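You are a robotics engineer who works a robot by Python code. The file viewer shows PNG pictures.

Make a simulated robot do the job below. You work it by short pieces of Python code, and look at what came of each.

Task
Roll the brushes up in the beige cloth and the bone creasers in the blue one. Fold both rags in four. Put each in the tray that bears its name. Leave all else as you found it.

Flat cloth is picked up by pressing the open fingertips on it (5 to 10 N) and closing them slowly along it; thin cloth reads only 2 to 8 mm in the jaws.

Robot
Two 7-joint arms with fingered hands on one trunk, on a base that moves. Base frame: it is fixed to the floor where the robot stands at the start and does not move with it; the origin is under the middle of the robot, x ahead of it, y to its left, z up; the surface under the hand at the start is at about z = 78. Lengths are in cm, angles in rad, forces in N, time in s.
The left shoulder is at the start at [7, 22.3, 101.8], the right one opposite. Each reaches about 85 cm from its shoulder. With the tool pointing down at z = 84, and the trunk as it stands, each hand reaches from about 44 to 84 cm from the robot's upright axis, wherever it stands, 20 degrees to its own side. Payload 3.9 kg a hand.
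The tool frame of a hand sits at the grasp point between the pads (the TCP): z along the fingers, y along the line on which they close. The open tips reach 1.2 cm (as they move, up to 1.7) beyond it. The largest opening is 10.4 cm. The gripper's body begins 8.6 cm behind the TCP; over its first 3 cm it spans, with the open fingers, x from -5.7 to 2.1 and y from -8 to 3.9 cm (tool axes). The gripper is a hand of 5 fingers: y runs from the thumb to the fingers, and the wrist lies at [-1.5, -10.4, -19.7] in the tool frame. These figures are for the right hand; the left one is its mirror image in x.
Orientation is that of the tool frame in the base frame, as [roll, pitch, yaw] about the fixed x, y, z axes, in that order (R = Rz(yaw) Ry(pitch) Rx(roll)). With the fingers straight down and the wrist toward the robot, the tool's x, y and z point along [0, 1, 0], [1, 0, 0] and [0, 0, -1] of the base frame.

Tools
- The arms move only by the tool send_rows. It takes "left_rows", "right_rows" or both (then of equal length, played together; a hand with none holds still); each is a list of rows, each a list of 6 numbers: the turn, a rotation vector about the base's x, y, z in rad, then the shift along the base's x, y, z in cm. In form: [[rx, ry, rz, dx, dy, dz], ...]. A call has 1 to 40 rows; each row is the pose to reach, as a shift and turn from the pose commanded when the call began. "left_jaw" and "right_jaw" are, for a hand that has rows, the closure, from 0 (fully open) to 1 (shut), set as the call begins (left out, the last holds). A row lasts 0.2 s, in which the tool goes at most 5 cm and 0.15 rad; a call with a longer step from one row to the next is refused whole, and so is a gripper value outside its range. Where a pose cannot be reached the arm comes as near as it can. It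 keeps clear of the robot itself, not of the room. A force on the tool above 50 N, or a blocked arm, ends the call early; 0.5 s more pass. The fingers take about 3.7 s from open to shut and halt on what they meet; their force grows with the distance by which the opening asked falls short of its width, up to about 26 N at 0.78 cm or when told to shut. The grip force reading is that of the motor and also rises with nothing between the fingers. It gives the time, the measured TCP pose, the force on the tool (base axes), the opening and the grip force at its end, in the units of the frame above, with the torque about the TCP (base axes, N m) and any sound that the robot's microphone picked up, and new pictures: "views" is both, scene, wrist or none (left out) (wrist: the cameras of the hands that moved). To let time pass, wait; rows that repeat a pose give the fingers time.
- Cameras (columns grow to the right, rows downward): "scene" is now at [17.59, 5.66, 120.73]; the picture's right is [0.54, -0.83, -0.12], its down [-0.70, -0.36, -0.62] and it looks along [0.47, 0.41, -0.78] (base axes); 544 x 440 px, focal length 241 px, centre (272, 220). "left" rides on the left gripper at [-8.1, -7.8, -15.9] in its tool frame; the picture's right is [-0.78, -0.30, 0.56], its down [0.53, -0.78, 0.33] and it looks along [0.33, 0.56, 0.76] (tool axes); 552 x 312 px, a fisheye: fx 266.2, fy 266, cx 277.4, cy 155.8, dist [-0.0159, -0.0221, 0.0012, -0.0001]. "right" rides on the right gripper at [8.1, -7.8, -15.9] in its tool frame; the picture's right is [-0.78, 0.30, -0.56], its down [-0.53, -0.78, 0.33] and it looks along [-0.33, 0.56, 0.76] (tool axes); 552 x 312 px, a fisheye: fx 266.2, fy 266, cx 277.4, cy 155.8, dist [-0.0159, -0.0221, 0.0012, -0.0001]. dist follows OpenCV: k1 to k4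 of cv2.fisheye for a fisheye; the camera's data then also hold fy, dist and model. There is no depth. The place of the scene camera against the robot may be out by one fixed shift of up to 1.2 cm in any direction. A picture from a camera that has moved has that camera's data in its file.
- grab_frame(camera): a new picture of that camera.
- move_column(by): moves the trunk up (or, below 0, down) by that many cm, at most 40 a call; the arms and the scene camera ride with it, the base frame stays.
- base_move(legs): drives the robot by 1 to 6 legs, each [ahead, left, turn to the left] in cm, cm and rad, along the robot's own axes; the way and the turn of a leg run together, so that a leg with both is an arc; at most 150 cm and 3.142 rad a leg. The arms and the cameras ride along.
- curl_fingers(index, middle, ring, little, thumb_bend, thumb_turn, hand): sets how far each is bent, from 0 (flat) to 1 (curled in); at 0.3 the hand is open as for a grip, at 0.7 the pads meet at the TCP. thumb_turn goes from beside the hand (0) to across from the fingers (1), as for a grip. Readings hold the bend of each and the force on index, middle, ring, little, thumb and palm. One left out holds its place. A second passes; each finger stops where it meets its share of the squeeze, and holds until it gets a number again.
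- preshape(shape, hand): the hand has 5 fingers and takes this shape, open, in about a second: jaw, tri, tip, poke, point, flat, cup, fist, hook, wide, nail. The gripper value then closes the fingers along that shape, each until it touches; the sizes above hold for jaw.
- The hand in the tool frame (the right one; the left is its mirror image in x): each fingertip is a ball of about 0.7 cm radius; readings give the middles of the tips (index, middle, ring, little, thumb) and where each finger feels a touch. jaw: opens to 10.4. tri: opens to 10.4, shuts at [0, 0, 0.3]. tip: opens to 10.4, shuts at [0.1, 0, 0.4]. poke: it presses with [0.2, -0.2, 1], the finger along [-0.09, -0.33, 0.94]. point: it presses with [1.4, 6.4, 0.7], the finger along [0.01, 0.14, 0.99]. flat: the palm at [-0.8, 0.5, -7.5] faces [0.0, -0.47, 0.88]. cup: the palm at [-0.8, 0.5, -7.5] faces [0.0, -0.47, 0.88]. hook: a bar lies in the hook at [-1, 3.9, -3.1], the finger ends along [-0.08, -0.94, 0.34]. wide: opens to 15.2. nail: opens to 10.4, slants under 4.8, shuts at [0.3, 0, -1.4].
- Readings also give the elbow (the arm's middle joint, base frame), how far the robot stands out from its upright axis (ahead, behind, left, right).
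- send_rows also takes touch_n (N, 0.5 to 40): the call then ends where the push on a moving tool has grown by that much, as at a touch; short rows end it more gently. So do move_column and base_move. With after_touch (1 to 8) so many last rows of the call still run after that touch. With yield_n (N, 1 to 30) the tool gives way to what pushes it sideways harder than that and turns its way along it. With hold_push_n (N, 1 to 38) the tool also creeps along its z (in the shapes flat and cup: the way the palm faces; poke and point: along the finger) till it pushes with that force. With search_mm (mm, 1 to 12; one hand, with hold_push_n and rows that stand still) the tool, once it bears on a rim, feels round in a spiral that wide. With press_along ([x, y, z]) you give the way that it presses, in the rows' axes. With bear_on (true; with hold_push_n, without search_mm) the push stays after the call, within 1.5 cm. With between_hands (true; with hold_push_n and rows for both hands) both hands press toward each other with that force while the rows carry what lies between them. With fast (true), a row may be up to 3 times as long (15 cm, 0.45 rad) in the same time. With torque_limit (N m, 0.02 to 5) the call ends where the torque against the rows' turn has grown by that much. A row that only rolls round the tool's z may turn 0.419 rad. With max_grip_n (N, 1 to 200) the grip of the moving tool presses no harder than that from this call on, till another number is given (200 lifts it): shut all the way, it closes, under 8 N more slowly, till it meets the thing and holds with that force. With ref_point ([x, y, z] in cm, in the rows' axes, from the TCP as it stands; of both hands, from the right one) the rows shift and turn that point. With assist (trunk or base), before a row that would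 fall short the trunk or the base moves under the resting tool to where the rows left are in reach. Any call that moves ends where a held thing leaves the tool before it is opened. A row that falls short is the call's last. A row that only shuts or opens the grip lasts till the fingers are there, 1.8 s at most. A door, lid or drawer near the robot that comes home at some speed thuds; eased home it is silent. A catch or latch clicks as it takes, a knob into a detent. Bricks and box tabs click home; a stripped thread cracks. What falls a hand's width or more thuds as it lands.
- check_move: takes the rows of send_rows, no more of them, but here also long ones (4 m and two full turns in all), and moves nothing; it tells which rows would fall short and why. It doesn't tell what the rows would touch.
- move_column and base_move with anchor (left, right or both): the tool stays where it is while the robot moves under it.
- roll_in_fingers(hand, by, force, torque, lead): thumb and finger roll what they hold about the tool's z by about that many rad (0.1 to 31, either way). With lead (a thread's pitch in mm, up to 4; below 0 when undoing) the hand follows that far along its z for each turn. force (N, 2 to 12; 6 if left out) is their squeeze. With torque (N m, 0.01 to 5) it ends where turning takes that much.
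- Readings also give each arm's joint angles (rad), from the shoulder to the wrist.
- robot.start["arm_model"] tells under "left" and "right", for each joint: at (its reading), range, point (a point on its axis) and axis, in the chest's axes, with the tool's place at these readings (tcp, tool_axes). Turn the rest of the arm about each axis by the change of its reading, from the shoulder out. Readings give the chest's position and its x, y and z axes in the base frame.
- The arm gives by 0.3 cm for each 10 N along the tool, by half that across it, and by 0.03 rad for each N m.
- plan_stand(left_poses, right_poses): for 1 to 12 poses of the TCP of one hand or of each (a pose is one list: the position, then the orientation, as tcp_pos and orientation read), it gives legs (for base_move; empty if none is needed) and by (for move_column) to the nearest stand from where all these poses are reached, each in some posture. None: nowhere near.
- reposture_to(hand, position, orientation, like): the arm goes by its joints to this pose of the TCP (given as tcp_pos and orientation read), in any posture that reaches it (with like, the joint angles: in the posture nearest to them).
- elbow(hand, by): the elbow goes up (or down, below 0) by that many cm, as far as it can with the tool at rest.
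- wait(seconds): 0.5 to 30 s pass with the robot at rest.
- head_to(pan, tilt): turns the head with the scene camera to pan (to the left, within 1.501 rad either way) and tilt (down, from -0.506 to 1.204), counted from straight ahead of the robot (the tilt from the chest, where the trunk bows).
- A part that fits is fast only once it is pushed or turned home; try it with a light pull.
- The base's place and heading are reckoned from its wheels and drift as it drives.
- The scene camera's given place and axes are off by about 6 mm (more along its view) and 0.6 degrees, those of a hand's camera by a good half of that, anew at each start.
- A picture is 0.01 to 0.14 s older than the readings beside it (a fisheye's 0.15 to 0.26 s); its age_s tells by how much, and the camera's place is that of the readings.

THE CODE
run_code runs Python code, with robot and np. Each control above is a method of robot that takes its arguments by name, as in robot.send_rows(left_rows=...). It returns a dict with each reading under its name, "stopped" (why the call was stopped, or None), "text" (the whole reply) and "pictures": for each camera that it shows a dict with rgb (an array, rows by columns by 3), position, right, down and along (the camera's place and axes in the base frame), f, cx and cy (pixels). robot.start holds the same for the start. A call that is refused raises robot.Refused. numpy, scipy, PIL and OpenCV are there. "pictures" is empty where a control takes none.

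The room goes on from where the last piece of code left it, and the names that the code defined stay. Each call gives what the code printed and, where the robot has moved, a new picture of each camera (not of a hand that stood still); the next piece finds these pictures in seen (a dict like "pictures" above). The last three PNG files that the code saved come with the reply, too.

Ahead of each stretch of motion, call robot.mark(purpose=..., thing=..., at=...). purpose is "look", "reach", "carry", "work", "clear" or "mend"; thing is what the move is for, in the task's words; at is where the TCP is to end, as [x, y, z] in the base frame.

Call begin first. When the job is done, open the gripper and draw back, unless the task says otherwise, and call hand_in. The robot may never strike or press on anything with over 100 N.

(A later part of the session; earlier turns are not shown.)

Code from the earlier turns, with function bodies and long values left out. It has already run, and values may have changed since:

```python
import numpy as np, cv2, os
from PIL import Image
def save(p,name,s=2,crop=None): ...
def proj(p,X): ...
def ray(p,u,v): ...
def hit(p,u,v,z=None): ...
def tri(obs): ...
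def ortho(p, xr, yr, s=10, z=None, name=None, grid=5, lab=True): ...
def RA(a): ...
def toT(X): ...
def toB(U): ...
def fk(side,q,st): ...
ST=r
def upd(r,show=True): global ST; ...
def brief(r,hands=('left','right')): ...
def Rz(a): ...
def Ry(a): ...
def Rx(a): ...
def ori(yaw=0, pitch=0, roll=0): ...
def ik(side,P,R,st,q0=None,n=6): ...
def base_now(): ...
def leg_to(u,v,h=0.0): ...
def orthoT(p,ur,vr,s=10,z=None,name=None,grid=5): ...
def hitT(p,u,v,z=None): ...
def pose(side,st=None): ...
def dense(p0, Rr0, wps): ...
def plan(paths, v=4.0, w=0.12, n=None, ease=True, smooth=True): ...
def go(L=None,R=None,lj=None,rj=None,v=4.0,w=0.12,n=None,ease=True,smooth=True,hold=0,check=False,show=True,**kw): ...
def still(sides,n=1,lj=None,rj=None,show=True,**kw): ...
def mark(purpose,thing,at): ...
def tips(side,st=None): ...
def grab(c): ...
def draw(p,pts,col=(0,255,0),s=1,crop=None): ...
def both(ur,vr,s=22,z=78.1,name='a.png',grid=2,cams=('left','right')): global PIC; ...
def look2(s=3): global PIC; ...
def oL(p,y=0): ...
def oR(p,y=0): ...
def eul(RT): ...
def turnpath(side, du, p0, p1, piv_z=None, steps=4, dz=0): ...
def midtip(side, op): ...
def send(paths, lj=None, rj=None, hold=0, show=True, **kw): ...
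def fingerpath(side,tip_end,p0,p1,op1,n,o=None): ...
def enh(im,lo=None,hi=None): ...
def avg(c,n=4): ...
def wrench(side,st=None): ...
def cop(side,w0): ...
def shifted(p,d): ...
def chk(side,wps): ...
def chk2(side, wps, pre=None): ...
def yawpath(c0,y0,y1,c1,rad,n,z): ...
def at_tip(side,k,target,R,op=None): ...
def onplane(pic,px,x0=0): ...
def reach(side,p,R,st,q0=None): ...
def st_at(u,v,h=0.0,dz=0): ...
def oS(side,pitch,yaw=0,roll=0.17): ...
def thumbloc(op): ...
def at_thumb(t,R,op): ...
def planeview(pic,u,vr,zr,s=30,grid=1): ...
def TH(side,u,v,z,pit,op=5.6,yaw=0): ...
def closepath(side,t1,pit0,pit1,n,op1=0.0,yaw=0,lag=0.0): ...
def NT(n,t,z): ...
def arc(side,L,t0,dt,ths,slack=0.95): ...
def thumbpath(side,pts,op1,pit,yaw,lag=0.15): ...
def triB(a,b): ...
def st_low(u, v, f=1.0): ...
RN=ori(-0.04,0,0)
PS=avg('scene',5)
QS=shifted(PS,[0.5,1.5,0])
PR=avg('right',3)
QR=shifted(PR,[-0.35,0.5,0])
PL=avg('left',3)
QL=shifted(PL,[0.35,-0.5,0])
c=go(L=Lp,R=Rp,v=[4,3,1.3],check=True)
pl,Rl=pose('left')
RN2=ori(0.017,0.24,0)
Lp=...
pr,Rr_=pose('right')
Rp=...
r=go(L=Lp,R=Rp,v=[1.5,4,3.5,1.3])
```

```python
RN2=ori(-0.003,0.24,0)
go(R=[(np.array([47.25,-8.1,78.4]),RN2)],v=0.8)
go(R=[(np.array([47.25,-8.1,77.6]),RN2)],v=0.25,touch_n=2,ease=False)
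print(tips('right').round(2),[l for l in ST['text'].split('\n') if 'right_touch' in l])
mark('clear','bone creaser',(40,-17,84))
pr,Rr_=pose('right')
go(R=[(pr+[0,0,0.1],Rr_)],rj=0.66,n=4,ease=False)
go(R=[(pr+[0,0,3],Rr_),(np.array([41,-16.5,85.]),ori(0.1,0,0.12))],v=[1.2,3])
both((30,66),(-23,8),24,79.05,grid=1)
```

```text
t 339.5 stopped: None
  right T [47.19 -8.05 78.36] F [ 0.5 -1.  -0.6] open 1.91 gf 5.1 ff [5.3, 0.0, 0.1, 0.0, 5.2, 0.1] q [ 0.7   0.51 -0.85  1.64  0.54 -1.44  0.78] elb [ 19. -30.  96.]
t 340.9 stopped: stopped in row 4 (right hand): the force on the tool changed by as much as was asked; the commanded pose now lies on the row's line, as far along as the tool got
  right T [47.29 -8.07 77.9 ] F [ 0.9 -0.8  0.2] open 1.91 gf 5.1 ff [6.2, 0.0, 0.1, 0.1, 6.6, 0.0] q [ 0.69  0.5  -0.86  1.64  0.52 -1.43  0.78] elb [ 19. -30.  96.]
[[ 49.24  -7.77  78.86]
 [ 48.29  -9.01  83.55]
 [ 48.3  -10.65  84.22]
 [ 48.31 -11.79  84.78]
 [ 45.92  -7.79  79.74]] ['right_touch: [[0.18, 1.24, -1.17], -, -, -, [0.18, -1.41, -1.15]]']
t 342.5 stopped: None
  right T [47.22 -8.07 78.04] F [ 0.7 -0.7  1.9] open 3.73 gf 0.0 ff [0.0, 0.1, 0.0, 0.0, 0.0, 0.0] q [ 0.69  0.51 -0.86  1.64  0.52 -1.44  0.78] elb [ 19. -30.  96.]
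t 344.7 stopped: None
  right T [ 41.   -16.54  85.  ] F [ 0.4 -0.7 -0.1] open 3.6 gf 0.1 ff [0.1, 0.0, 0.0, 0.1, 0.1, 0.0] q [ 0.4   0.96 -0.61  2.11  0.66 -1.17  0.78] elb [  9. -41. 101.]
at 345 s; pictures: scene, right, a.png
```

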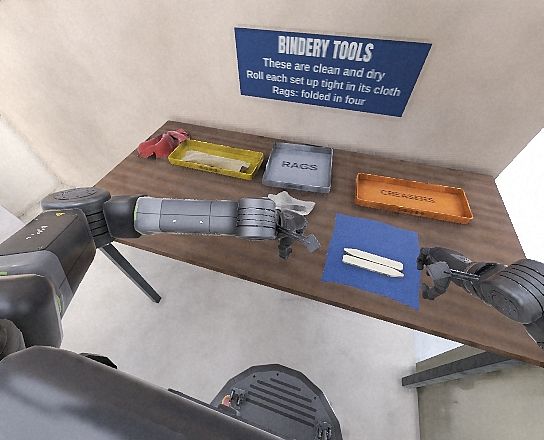

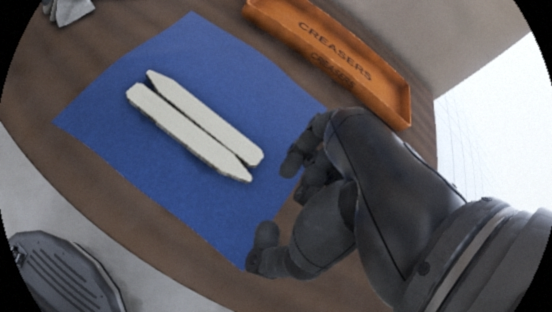

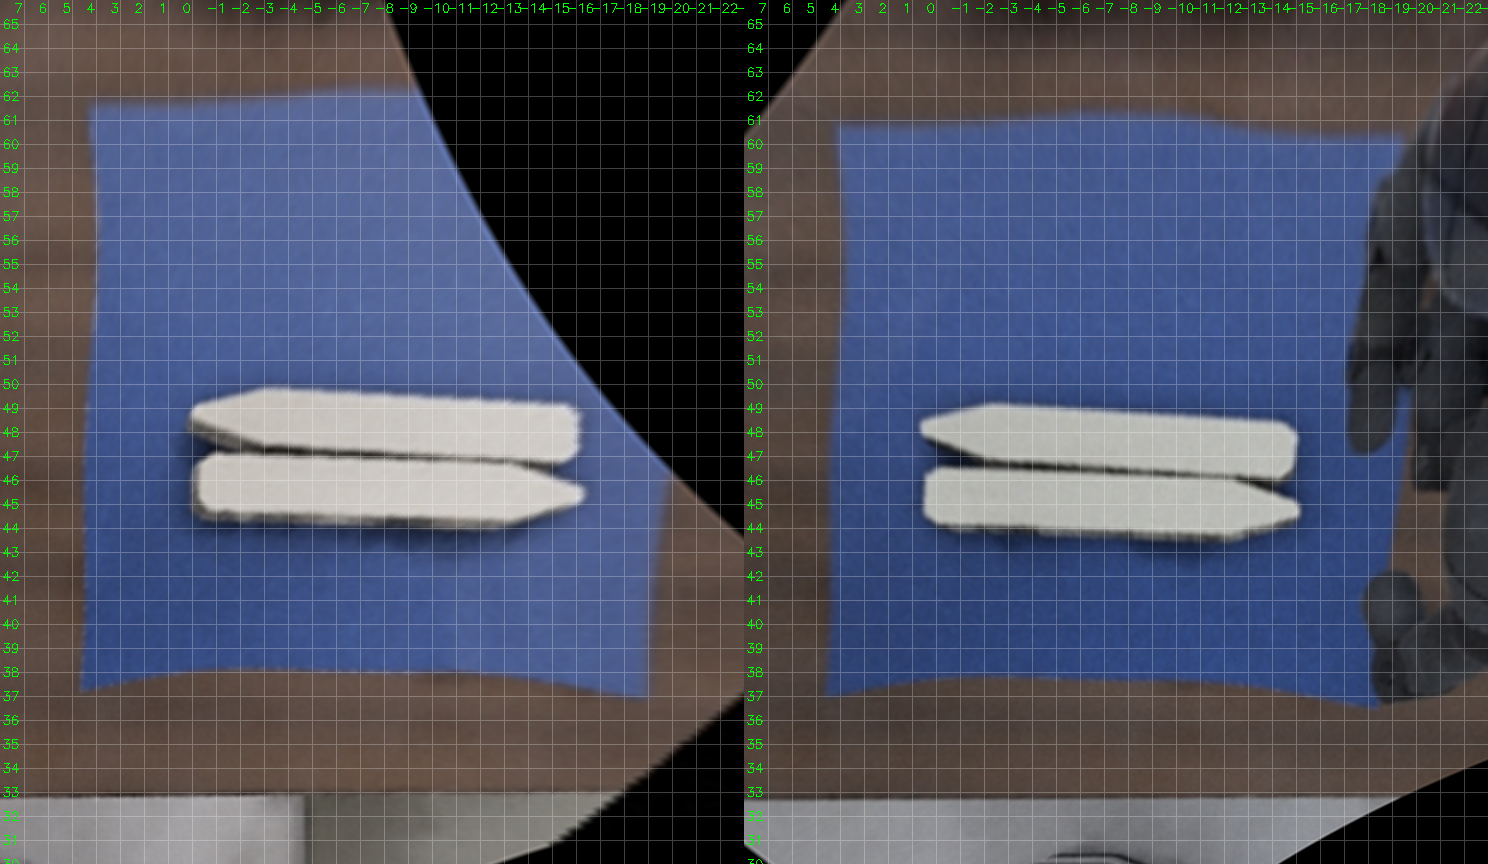

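```python
mark('reach','blue cloth',(35.5,-15.8,78))
r=robot.preshape(shape='jaw',hand='right'); upd(r,False)
r=robot.preshape(shape='jaw',hand='left'); upd(r,False)
def midloc(side,op): return np.array([1.1 if side=='left' else -1.1,0.7+op/2,0.4])
def at_mid(side,t,R,op): return np.array(t,float)-R@midloc(side,op)
RLd=oS('left',-0.3,0,0.22);RRd=oS('right',-0.3,0,0.22)
Lp=[(at_mid('left',(39.8,4,83.5),RLd,7.8),RLd),(at_mid('left',(39.8,1.9,79.6),RLd,7.8),RLd)]
Rp=[(at_mid('right',(39.8,-16.9,83.5),RRd,7.8),RRd),(at_mid('right',(39.6,-16.9,79.6),RRd,7.8),RRd)]
print(reach('right',Rp[1][0],RRd,ST))
c=go(L=Lp,R=Rp,v=[3.5,1.6],check=True)
if 'every row' in c['text']:
    r=go(L=Lp,R=Rp,v=[3.5,1.6],lj=0.25,rj=0.25,max_grip_n=12)
    print(tips('left').round(2));print(tips('right').round(2))
```

```text
(np.float64(0.0), array([-0.06,  1.07, -0.67,  2.2 , -0.19, -0.73,  1.43]), np.float64(0.31), array([  0., -44., 102.]))
8 rows: every row is in reach
left fingertips at the last pose, as now bent (base frame): [[39.7, 9.6, 80.4], [39.5, 11.2, 80.0], [38.8, 12.8, 79.8], [37.9, 14.5, 81.1], [28.7, 7.6, 76.9]]
right fingertips at the last pose, as now bent (base frame): [[43.1, -5.6, 80.4], [43.6, -7.2, 79.9], [44.1, -8.8, 80.0], [43.8, -10.9, 81.4], [32.3, -8.8, 76.8]]
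t 349.6 stopped: None
  left T [35.22  0.95 78.84] F [-0.2 -0.4  0.3] open 7.66 gf 0.0 ff [0.0, 0.0, 0.0, 0.1, 0.0, 0.0] q [ 0.74  0.3  -1.61  1.94 -0.26 -1.47  1.72] elb [21. 37. 94.]
  right T [ 35.08 -15.89  78.81] F [ 1.3 -0.7 -0.7] open 7.75 gf 0.0 ff [0.0, 0.0, 0.1, 0.0, 0.1, 0.0] q [-0.22  0.94 -0.45  2.2  -0.09 -0.69  1.2 ] elb [ -3. -41.  99.]
[[39.68  0.29 79.92]
 [39.84  1.96 79.54]
 [39.77  3.63 79.63]
 [39.73  5.38 80.7 ]
 [30.81  0.9  77.19]]
[[ 39.52 -15.24  79.9 ]
 [ 39.67 -16.84  79.53]
 [ 39.73 -18.53  79.71]
 [ 39.51 -20.41  80.72]
 [ 30.77 -15.83  77.16]]
at 350 s; pictures: scene, right, left
```

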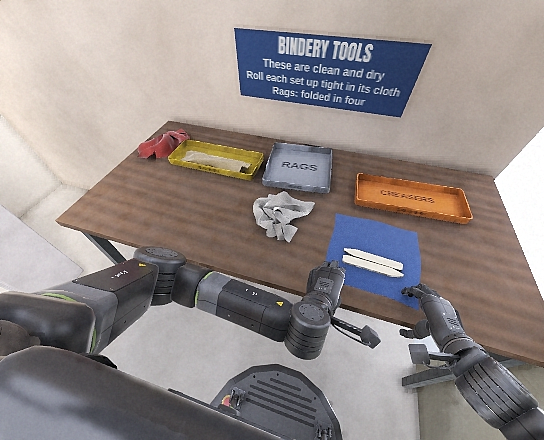

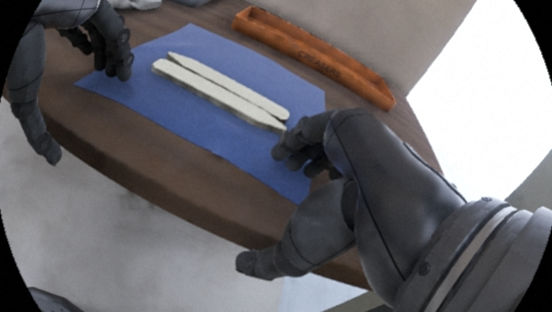

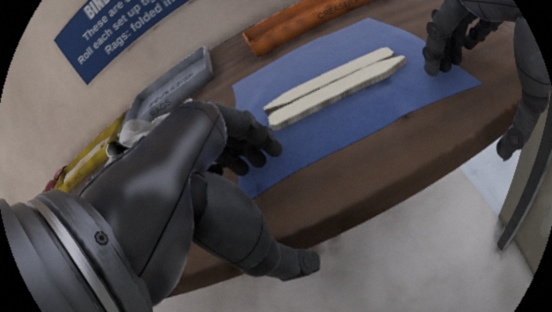

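```python
pl,Rl=pose('left'); pr,Rr_=pose('right')
go(L=[(pl+[0,0,-0.85],Rl)],R=[(pr+[0,0,-0.85],Rr_)],v=0.45,ease=False)
mark('work','blue cloth',pr+[-6.7,3.5,-0.85])
pl,Rl=pose('left'); pr,Rr_=pose('right')
r=go(L=[(pl+[-6.8,3.5,0],Rl)],R=[(pr+[-6.65,3.5,0],Rr_)],v=1.0,hold_push_n=2.5,press_along=[0,0,-1])
print(tips('left').round(2));print(tips('right').round(2))
look2(2.5); both((26,60),(-20,12),20,78.1,grid=2)
```

```text
t 350.6 stopped: None
  left T [35.23  1.04 77.99] F [-0.1  0.   0.5] open 7.66 gf 0.2 ff [0.0, 0.1, 0.1, 0.1, 0.0, 0.0] q [ 0.73  0.3  -1.62  1.92 -0.28 -1.45  1.73] elb [20. 37. 94.]
  right T [ 35.09 -15.87  78.02] F [ 0.5 -0.1  1.5] open 7.75 gf 0.1 ff [0.1, 1.1, 0.0, 0.1, 0.0, 0.1] q [-0.22  0.93 -0.46  2.17 -0.1  -0.67  1.19] elb [ -3. -41.  99.]
t 353.1 stopped: None
  left T [28.39  4.49 78.01] F [ 0.9 -1.1  3.2] open 7.62 gf 0.1 ff [0.0, 1.7, 0.0, 0.0, 0.0, 0.0] q [ 0.61  0.4  -1.69  2.11 -0.44 -1.56  1.74] elb [17. 40. 93.]
  right T [ 28.44 -12.35  78.02] F [ 1.8 -1.1  3.3] open 7.72 gf 0.0 ff [0.1, 2.4, 0.0, 0.0, 0.0, 0.0] q [-0.45  0.82 -0.43  2.32 -0.34 -0.73  1.21] elb [ -9. -39.  98.]
[[32.84  3.83 79.11]
 [32.9   5.53 78.68]
 [32.94  7.16 78.83]
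 [32.9   8.91 79.9 ]
 [23.99  4.44 76.34]]
[[ 32.87 -11.7   79.14]
 [ 32.93 -13.39  78.77]
 [ 33.08 -14.99  78.95]
 [ 32.85 -16.86  79.96]
 [ 24.16 -12.31  76.35]]
at 353 s; pictures: scene, right, left, b.png, a.png
```

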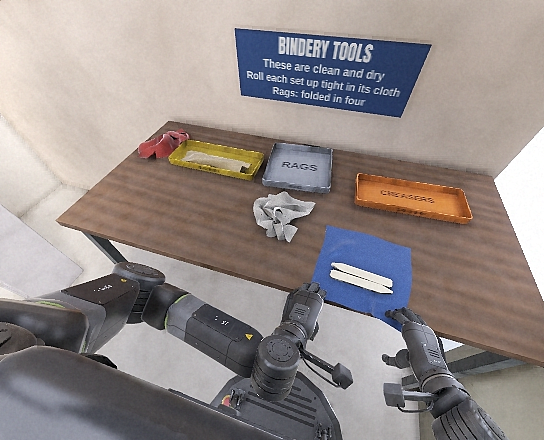

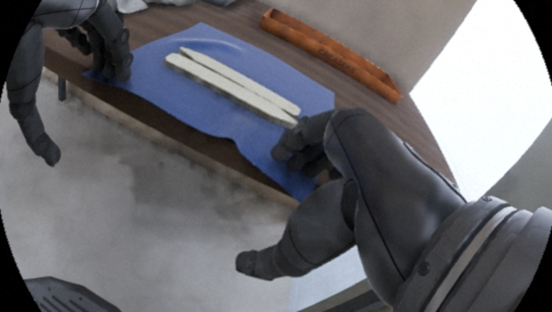

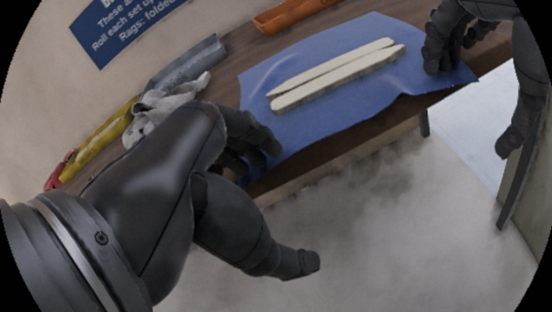

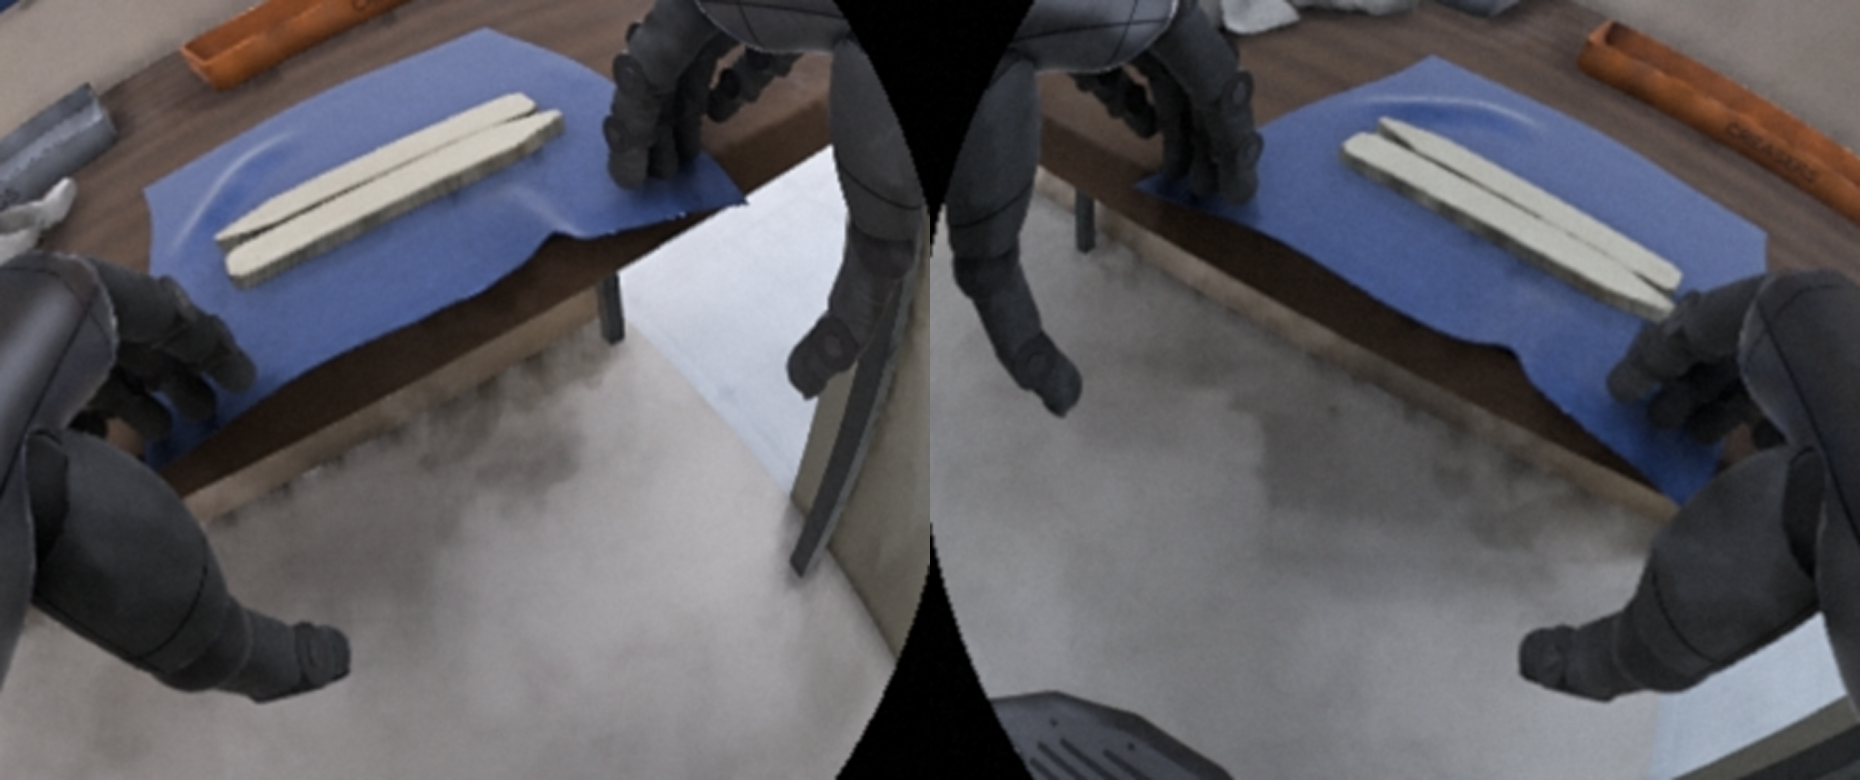

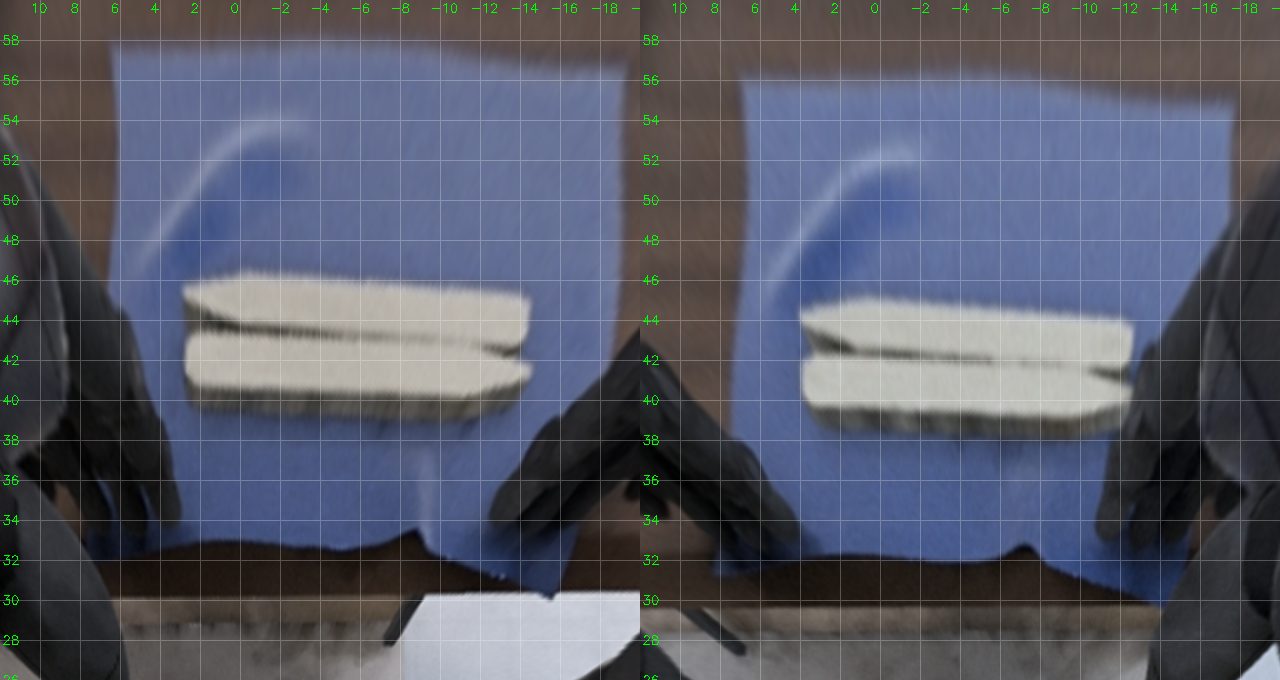

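```python
pl,Rl=pose('left'); pr,Rr_=pose('right')
go(L=[(pl+[0.3,0,0.8],Rl),(pl+[2.3,-0.3,0.8],Rl),(pl+[2.5,-0.4,-0.1],Rl)],R=[(pr+[0.2,0,0.8],Rr_),(pr+[1.1,0,0.8],Rr_),(pr+[1.2,0,-0.1],Rr_)],v=[0.8,1.4,0.6])
still(['left','right'],2,hold_push_n=3.5,press_along=[0,0,-1])
pl,Rl=pose('left'); pr,Rr_=pose('right')
r=go(L=[(pl+[-2.4,0.3,0],Rl)],R=[(pr+[-1.1,-0.2,0],Rr_)],v=0.6,hold_push_n=3.5,press_along=[0,0,-1])
print(tips('left').round(2));print(tips('right').round(2))
look2(2.5); both((26,60),(-20,12),20,78.1,grid=2)
```

```text
t 354.6 stopped: None
  left T [30.85  4.11 77.94] F [-1.1 -0.3  3.4] open 7.66 gf 0.0 ff [0.0, 2.0, 0.0, 0.0, 0.0, 0.0] q [ 0.65  0.4  -1.65  2.07 -0.38 -1.51  1.74] elb [18. 40. 93.]
  right T [ 29.55 -12.34  77.92] F [-0.5 -0.4  4.4] open 7.79 gf 0.1 ff [0.0, 2.9, 0.0, 0.1, 0.0, 0.0] q [-0.4   0.82 -0.44  2.3  -0.3  -0.73  1.19] elb [ -8. -39.  97.]
t 355.3 stopped: None
  left T [30.88  4.11 77.94] F [-0.9 -0.8  4.2] open 7.66 gf 0.0 ff [0.0, 2.5, 0.0, 0.0, 0.0, 0.0] q [ 0.65  0.4  -1.65  2.07 -0.38 -1.51  1.74] elb [18. 40. 93.]
  right T [ 29.6  -12.34  78.  ] F [-0.1  0.5  3.7] open 7.79 gf 0.1 ff [0.1, 2.4, 0.1, 0.0, 0.0, 0.0] q [-0.4   0.82 -0.44  2.3  -0.3  -0.73  1.19] elb [ -8. -39.  97.]
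t 356.9 stopped: None
  left T [28.58  4.41 77.92] F [ 1.2 -0.4  3.2] open 7.62 gf 0.0 ff [0.1, 1.9, 0.0, 0.1, 0.0, 0.0] q [ 0.61  0.4  -1.68  2.11 -0.44 -1.56  1.74] elb [17. 40. 93.]
  right T [ 28.63 -12.51  77.96] F [2.3 0.1 3.7] open 7.82 gf 0.1 ff [0.0, 2.6, 0.0, 0.0, 0.1, 0.1] q [-0.45  0.82 -0.42  2.31 -0.33 -0.72  1.2 ] elb [ -9. -39.  98.]
[[33.03  3.75 79.03]
 [33.07  5.34 78.83]
 [33.12  7.08 78.74]
 [33.08  8.83 79.81]
 [24.18  4.36 76.24]]
[[ 33.07 -11.85  79.1 ]
 [ 33.33 -13.56  78.83]
 [ 33.29 -15.14  78.91]
 [ 33.06 -17.01  79.92]
 [ 24.37 -12.48  76.27]]
at 357 s; pictures: scene, b.png, a.png
```

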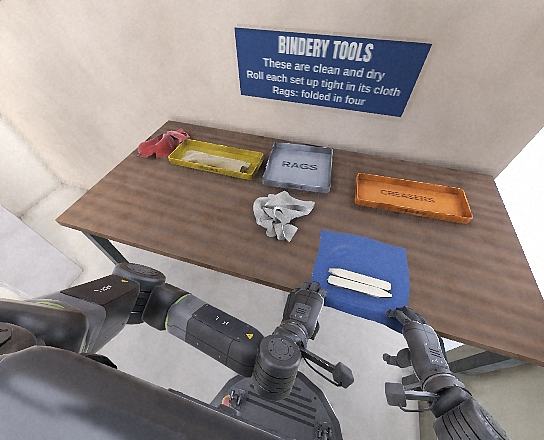

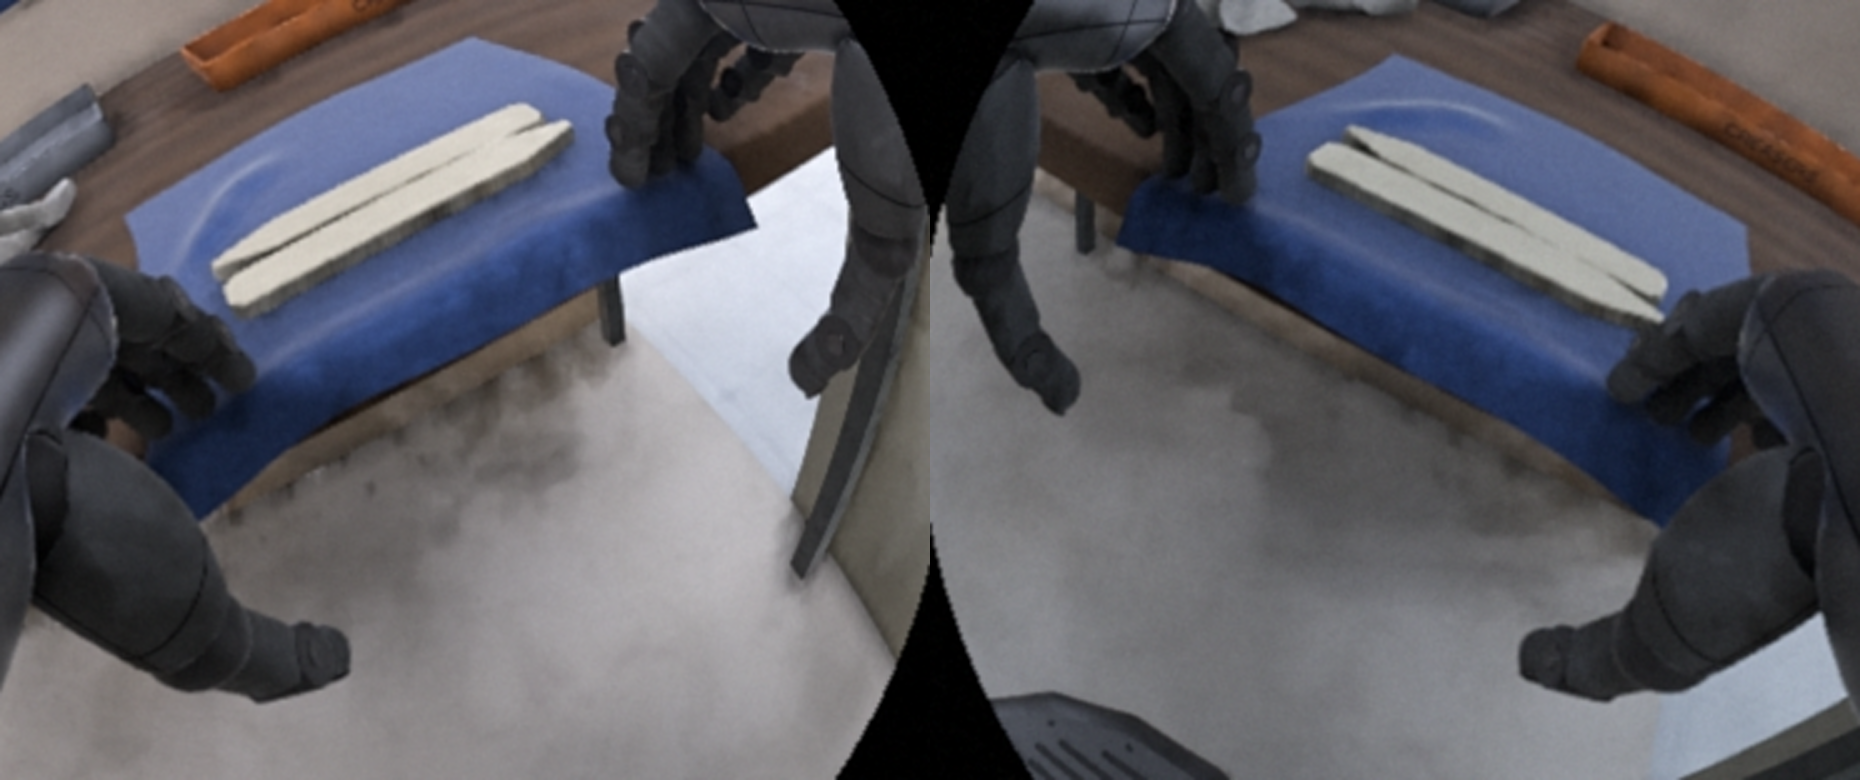

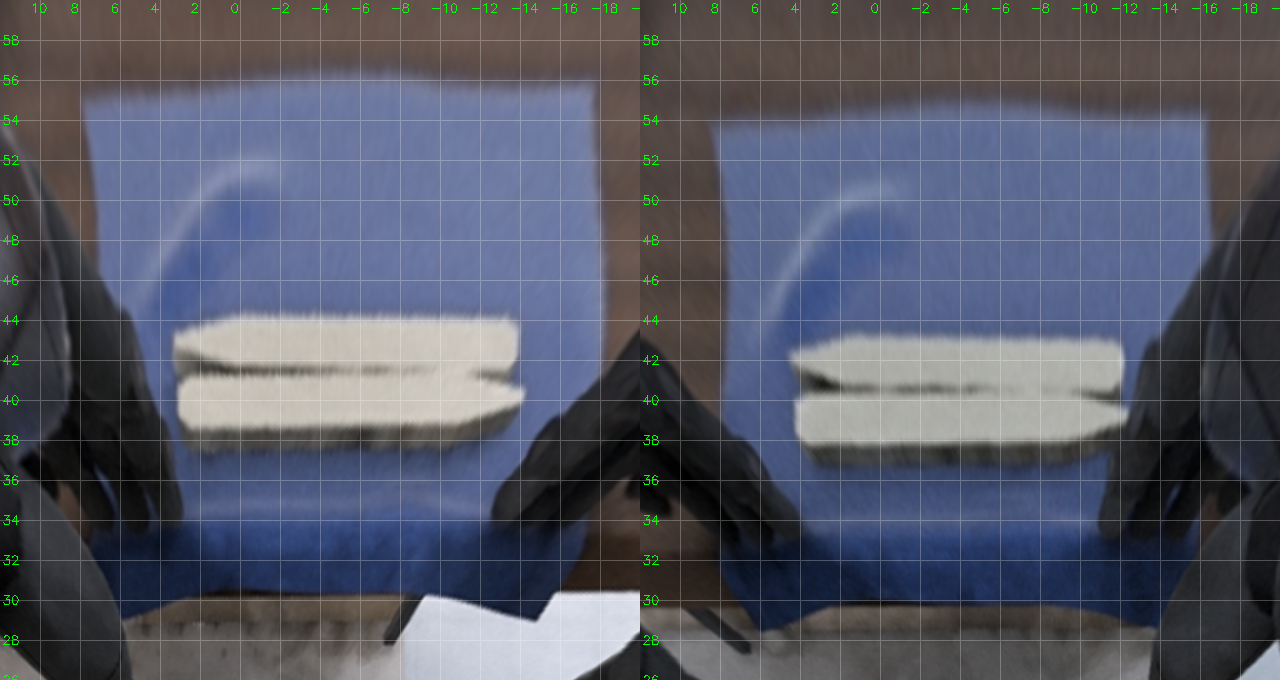

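```python
def TH(side,u,v,z,pit,op=5.6,yaw=0,roll=0.2): 
    R=oS(side,pit,yaw,roll); return (at_thumb((u,v,z),R,op),R)
pl,Rl=pose('left'); pr,Rr_=pose('right')
mark('reach','blue cloth',(31.8,-13.3,78.7))
Lp=[(pl+[0,0,1.0],Rl),TH('left',27.3,4.2,75.0,-0.75,6.6),TH('left',30.0,4.2,73.9,-1.05),TH('left',31.65,4.2,73.9,-1.15),TH('left',31.65,4.2,76.7,-1.15)]
Rp=[(pr+[0,0,1.0],Rr_),TH('right',27.3,-13.0,75.0,-0.75,6.6),TH('right',30.0,-13.3,73.9,-1.05),TH('right',31.65,-13.3,73.9,-1.15),TH('right',31.65,-13.3,76.7,-1.15)]
print(reach('right',*Rp[-1],ST))
c=go(L=Lp,R=Rp,v=[1,2,1.5,0.8,0.7],check=True)
if 'every row' in c['text']:
    r=go(L=Lp[:3],R=Rp[:3],v=[1,2,1.5],lj=0.46,rj=0.46)
    if r['stopped'] is None:
        r=go(L=Lp[3:],R=Rp[3:],v=[0.8,0.7],touch_n=5)
    print(tips('left').round(2));print(tips('right').round(2))
    look2(2.5)
```

```text
(np.float64(0.01), array([-0.07,  0.88, -1.07,  1.82,  1.31,  1.17, -0.71]), np.float64(0.7), array([ -1., -40.,  96.]))
16 rows: every row is in reach
left fingertips at the last pose, as now bent (base frame): [[33.3, 11.4, 84.0], [33.1, 13.1, 83.9], [32.7, 14.7, 83.8], [31.5, 16.3, 84.5], [29.4, 11.1, 75.5]]
right fingertips at the last pose, as now bent (base frame): [[36.9, -4.6, 83.8], [37.6, -6.1, 83.8], [37.9, -7.7, 83.8], [37.4, -9.7, 84.4], [33.2, -6.0, 75.5]]
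t 359.9 stopped: None
  left T [31.47  4.31 76.96] F [-0.3  0.1  0.2] open 5.58 gf 0.0 ff [0.0, 0.0, 0.1, 0.1, 0.1, 0.1] q [ 0.55  0.28 -1.94  1.6  -1.25 -1.67  2.05] elb [15. 37. 90.]
  right T [ 31.4  -13.45  76.88] F [ 0.8  0.1 -0.9] open 5.61 gf 0.0 ff [0.1, 0.0, 0.0, 0.1, 0.0, 0.0] q [-0.56 -0.14  0.24  1.8  -0.75  0.66  0.81] elb [-16. -11.  91.]
t 362.3 stopped: None
  left T [32.9   4.22 80.05] F [-0.5  0.2  0.3] open 5.58 gf 0.1 ff [0.0, 0.0, 0.1, 0.0, 0.0, 0.0] q [ 0.59  0.28 -1.94  1.62 -1.31 -1.7   2.01] elb [16. 37. 91.]
  right T [ 32.84 -13.32  80.06] F [ 1.3  0.6 -0.9] open 5.61 gf 0.0 ff [0.0, 0.0, 0.1, 0.0, 0.0, 0.0] q [-0.55 -0.02  0.13  1.81 -0.45  0.64  0.57] elb [-16. -15.  90.]
[[34.61  3.54 83.1 ]
 [34.94  5.19 83.  ]
 [34.83  6.89 83.06]
 [34.12  8.67 83.53]
 [31.66  4.1  76.58]]
[[ 34.58 -12.7   83.22]
 [ 34.84 -14.33  83.02]
 [ 34.75 -15.9   83.15]
 [ 34.06 -17.73  83.55]
 [ 31.68 -13.21  76.65]]
at 362 s; pictures: scene, right, left, b.png
```

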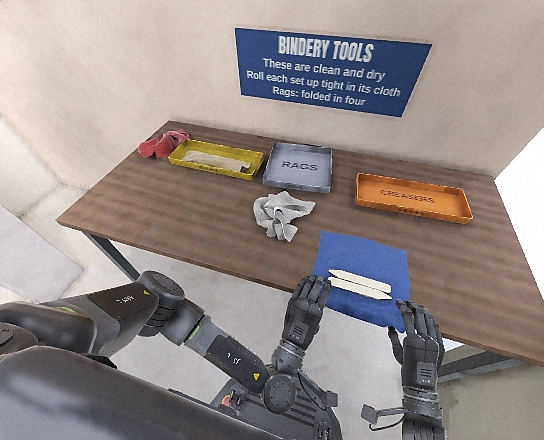

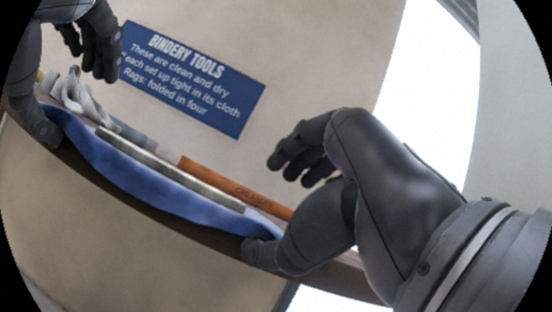

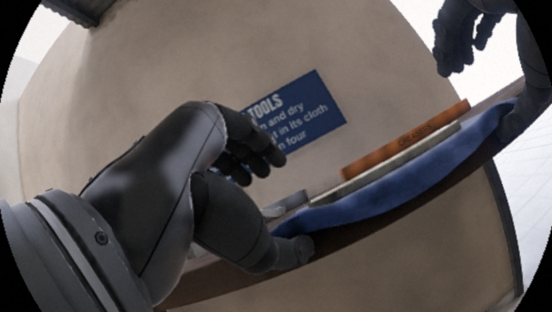

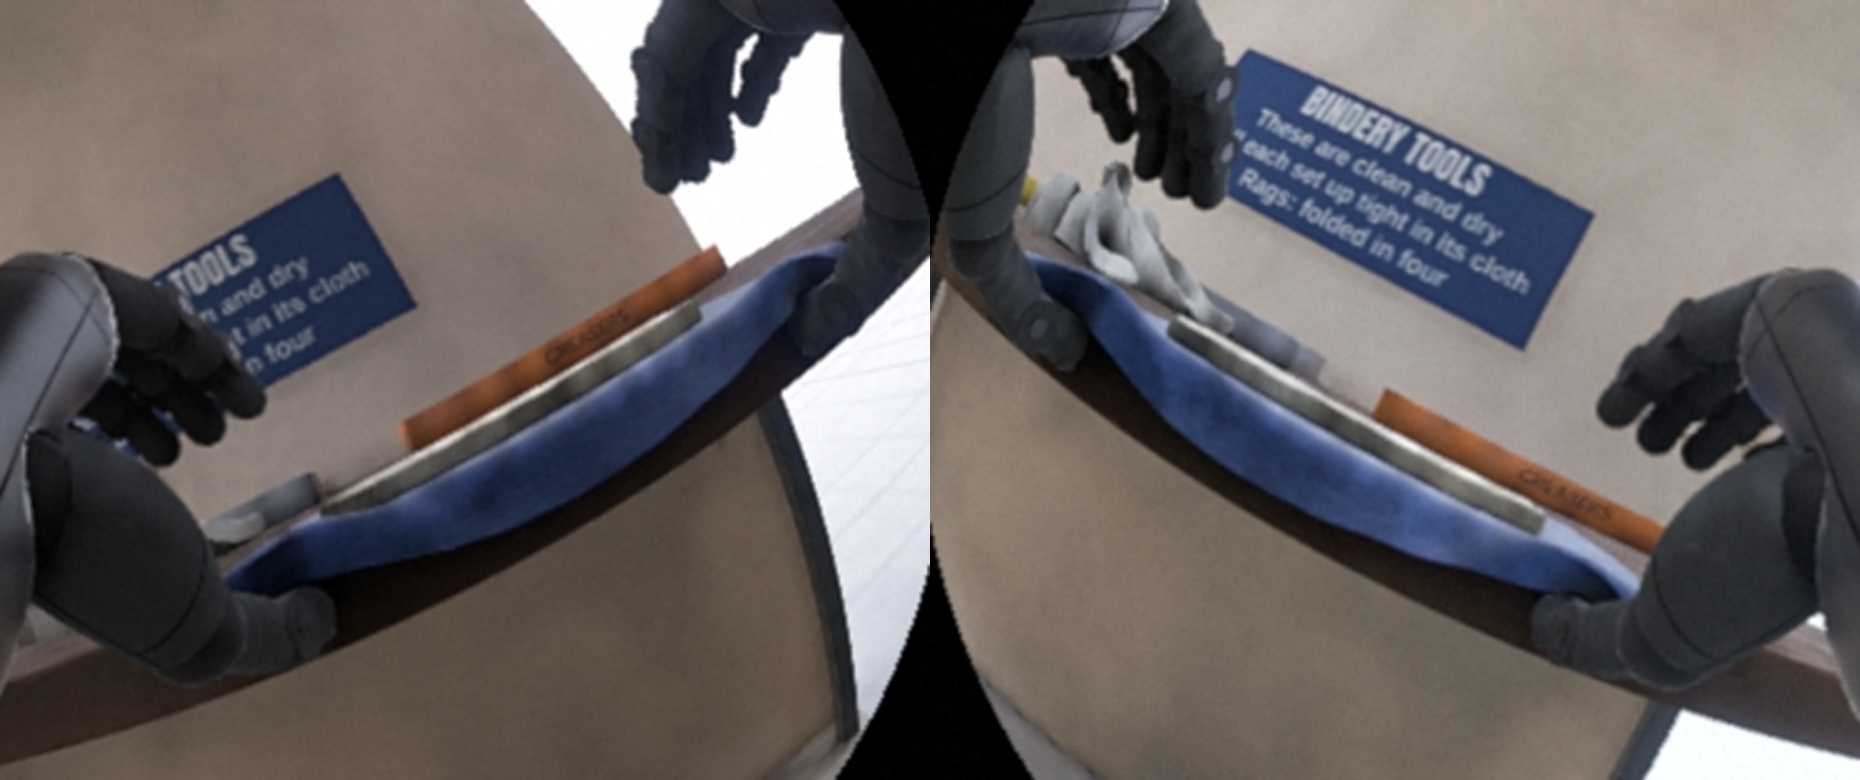

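```python
def closepath(side,t1,pit0,pit1,n,op1=0.0,yaw=0,lag=0.0,roll=0.2):
    op0=ST[side+'_opening']; t0=tips(side)[4]; out=[]
    for k in range(1,n+1):
        f=k/n; op=max(op1,op0-2.8*max(0,0.2*k-lag)); R=oS(side,pit0+(pit1-pit0)*f,yaw,roll)
        out.append((at_thumb(t0+(np.array(t1)-t0)*f,R,op),R))
    return out
send({'left':closepath('left',(31.55,4.2,78.1),-1.15,-1.15,11),'right':closepath('right',(31.55,-13.3,78.1),-1.15,-1.15,11)},lj=1,rj=1,hold=1,max_grip_n=12)
print(tips('left').round(2));print(tips('right').round(2))
def arc2(side,C,yb,L,t0,ths,h=1.0,slack=0.95,pend=0.05,dt=0,roll=0.2):
    nb=np.array([np.cos(yb),np.sin(yb)]); tb=np.array([-np.sin(yb),np.cos(yb)]); out=[]
    for th in ths:
        a=np.radians(th); r=slack*L; f=min(1,th/160)
        if th<=90: n=-r*np.cos(a)+0.2*(th/90)**2; z=78.2+r*np.sin(a)+0.5*(1-th/90)
        else: n=0.2-(r-h)*np.cos(a); z=78.2+h+(r-h)*np.sin(a)
        pit=np.interp(th,[0,90,160],[-1.15,-0.35,pend]); R=oS(side,pit,yb*f,roll)
        out.append((np.r_[np.array(C)+n*nb+(t0+dt*f)*tb,z]-R@np.array([0,0,0.3]),R))
    return out
ths=[25,50,75,100,120,140,160]
Lp=arc2('left',(37.15,-4.7),0,5.3,8.9,ths); Rp=arc2('right',(37.15,-4.7),0,5.3,-8.6,ths)
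for a,b in zip(Lp,Rp): print(a[0].round(1),b[0].round(1))
c=go(L=Lp,R=Rp,v=1.6,w=0.11,check=True)
look2(2.5)
```

```text
t 365.3 stopped: None
  left T [31.58  4.24 78.91] F [-0.1  0.   1. ] open 0.0 gf 11.5 ff [0.0, 0.1, 0.0, 0.0, 0.0, 0.1] q [ 0.55  0.27 -1.95  1.59 -1.34 -1.71  2.03] elb [15. 36. 90.]
  right T [ 31.58 -13.42  78.94] F [1.  0.6 0.8] open 0.0 gf 11.7 ff [0.0, 0.0, 0.0, 0.0, 0.0, 0.1] q [-0.58  0.03  0.08  1.78 -0.31  0.66  0.45] elb [-17. -17.  91.]
[[31.95  3.46 79.16]
 [32.28  5.28 78.84]
 [32.05  6.85 78.67]
 [31.27  8.73 79.18]
 [31.5   4.14 77.87]]
[[ 31.95 -12.75  79.2 ]
 [ 32.16 -14.46  78.73]
 [ 31.99 -16.17  78.54]
 [ 31.39 -17.86  79.3 ]
 [ 31.58 -13.35  77.91]]
[32.4  4.3 80.9] [ 32.4 -13.4  80.9]
[33.8  4.3 82.5] [ 33.8 -13.4  82.5]
[35.8  4.3 83.4] [ 35.8 -13.4  83.4]
[38.   4.3 83.5] [ 38.  -13.4  83.5]
[39.3  4.3 83. ] [ 39.3 -13.4  83. ]
[40.4  4.3 82.1] [ 40.4 -13.4  82.1]
[41.2  4.3 80.9] [ 41.2 -13.4  80.9]
14 rows: every row is in reach
left fingertips at the last pose, as now bent (base frame): [[39.6, 12.9, 80.6], [39.1, 14.4, 80.2], [38.6, 16.0, 80.4], [38.3, 17.8, 81.3], [38.3, 13.2, 80.5]]
right fingertips at the last pose, as now bent (base frame): [[43.2, -2.9, 80.6], [43.4, -4.6, 80.2], [43.6, -6.4, 80.2], [44.3, -8.0, 81.1], [42.3, -3.7, 80.5]]
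at 366 s; pictures: scene, right, left, b.png
```

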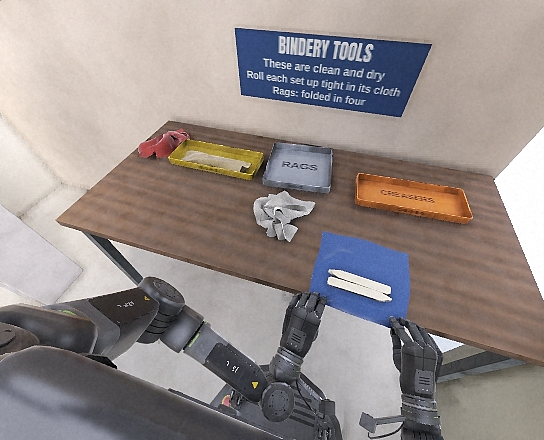

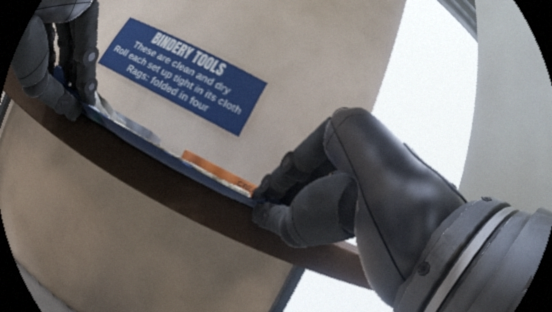

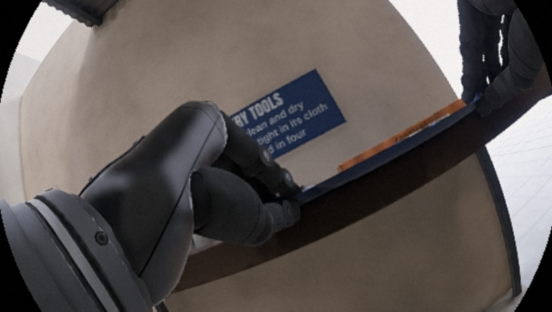

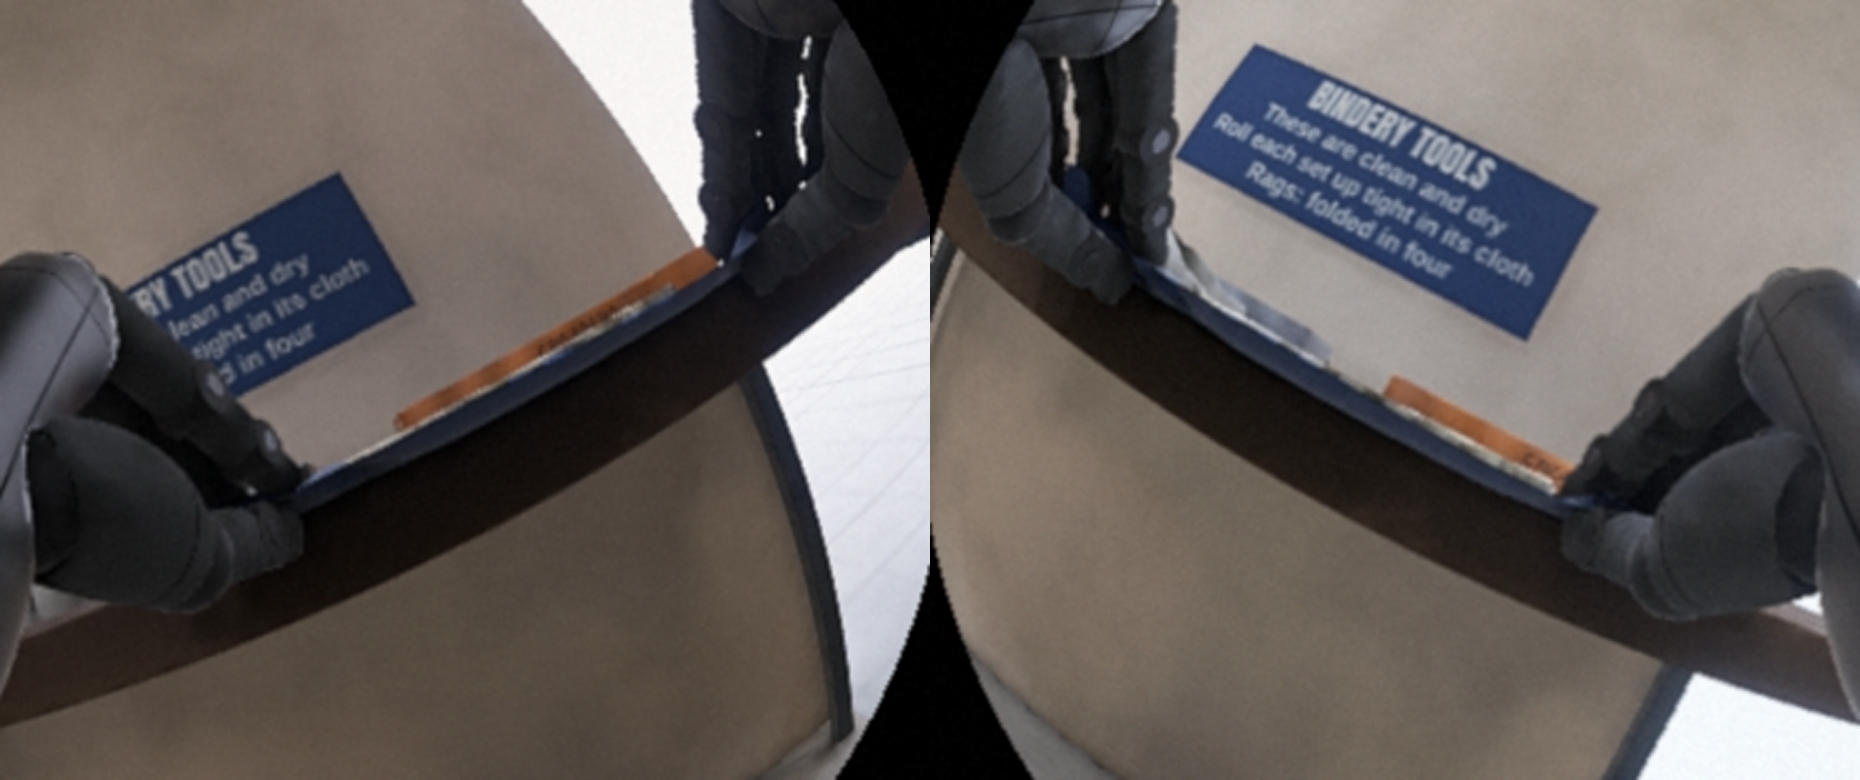

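```python
mark('work','blue cloth',Rp[-1][0])
r=go(L=Lp,R=Rp,v=1.6,w=0.11)
print(tips('left').round(2));print(tips('right').round(2))
look2(2.5); both((28,58),(-20,12),20,79.2,grid=2)
```

```text
t 369.6 stopped: None
  left T [41.25  4.18 80.82] F [ 0.1 -0.2  0.4] open 0.0 gf 11.8 ff [0.0, 0.0, 0.1, 0.1, 0.1, 0.0] q [ 0.87  0.35 -1.33  1.83  0.35 -1.39  1.44] elb [24. 39. 98.]
  right T [ 41.24 -13.34  80.78] F [ 0.4 -0.7 -0.3] open 0.0 gf 11.2 ff [0.1, 0.1, 0.0, 0.1, 0.0, 0.0] q [ 0.19  0.59 -0.34  2.03  0.48 -1.31  0.62] elb [  6. -33.  92.]
[[41.61  3.43 80.56]
 [41.31  5.3  80.12]
 [41.2   6.79 80.29]
 [41.38  8.67 81.2 ]
 [40.54  4.2  80.6 ]]
[[ 41.58 -12.56  80.4 ]
 [ 41.16 -14.24  80.12]
 [ 41.01 -16.09  80.25]
 [ 41.49 -17.78  81.08]
 [ 40.63 -13.27  80.52]]
at 370 s; pictures: scene, right, left, b.png, a.png
```

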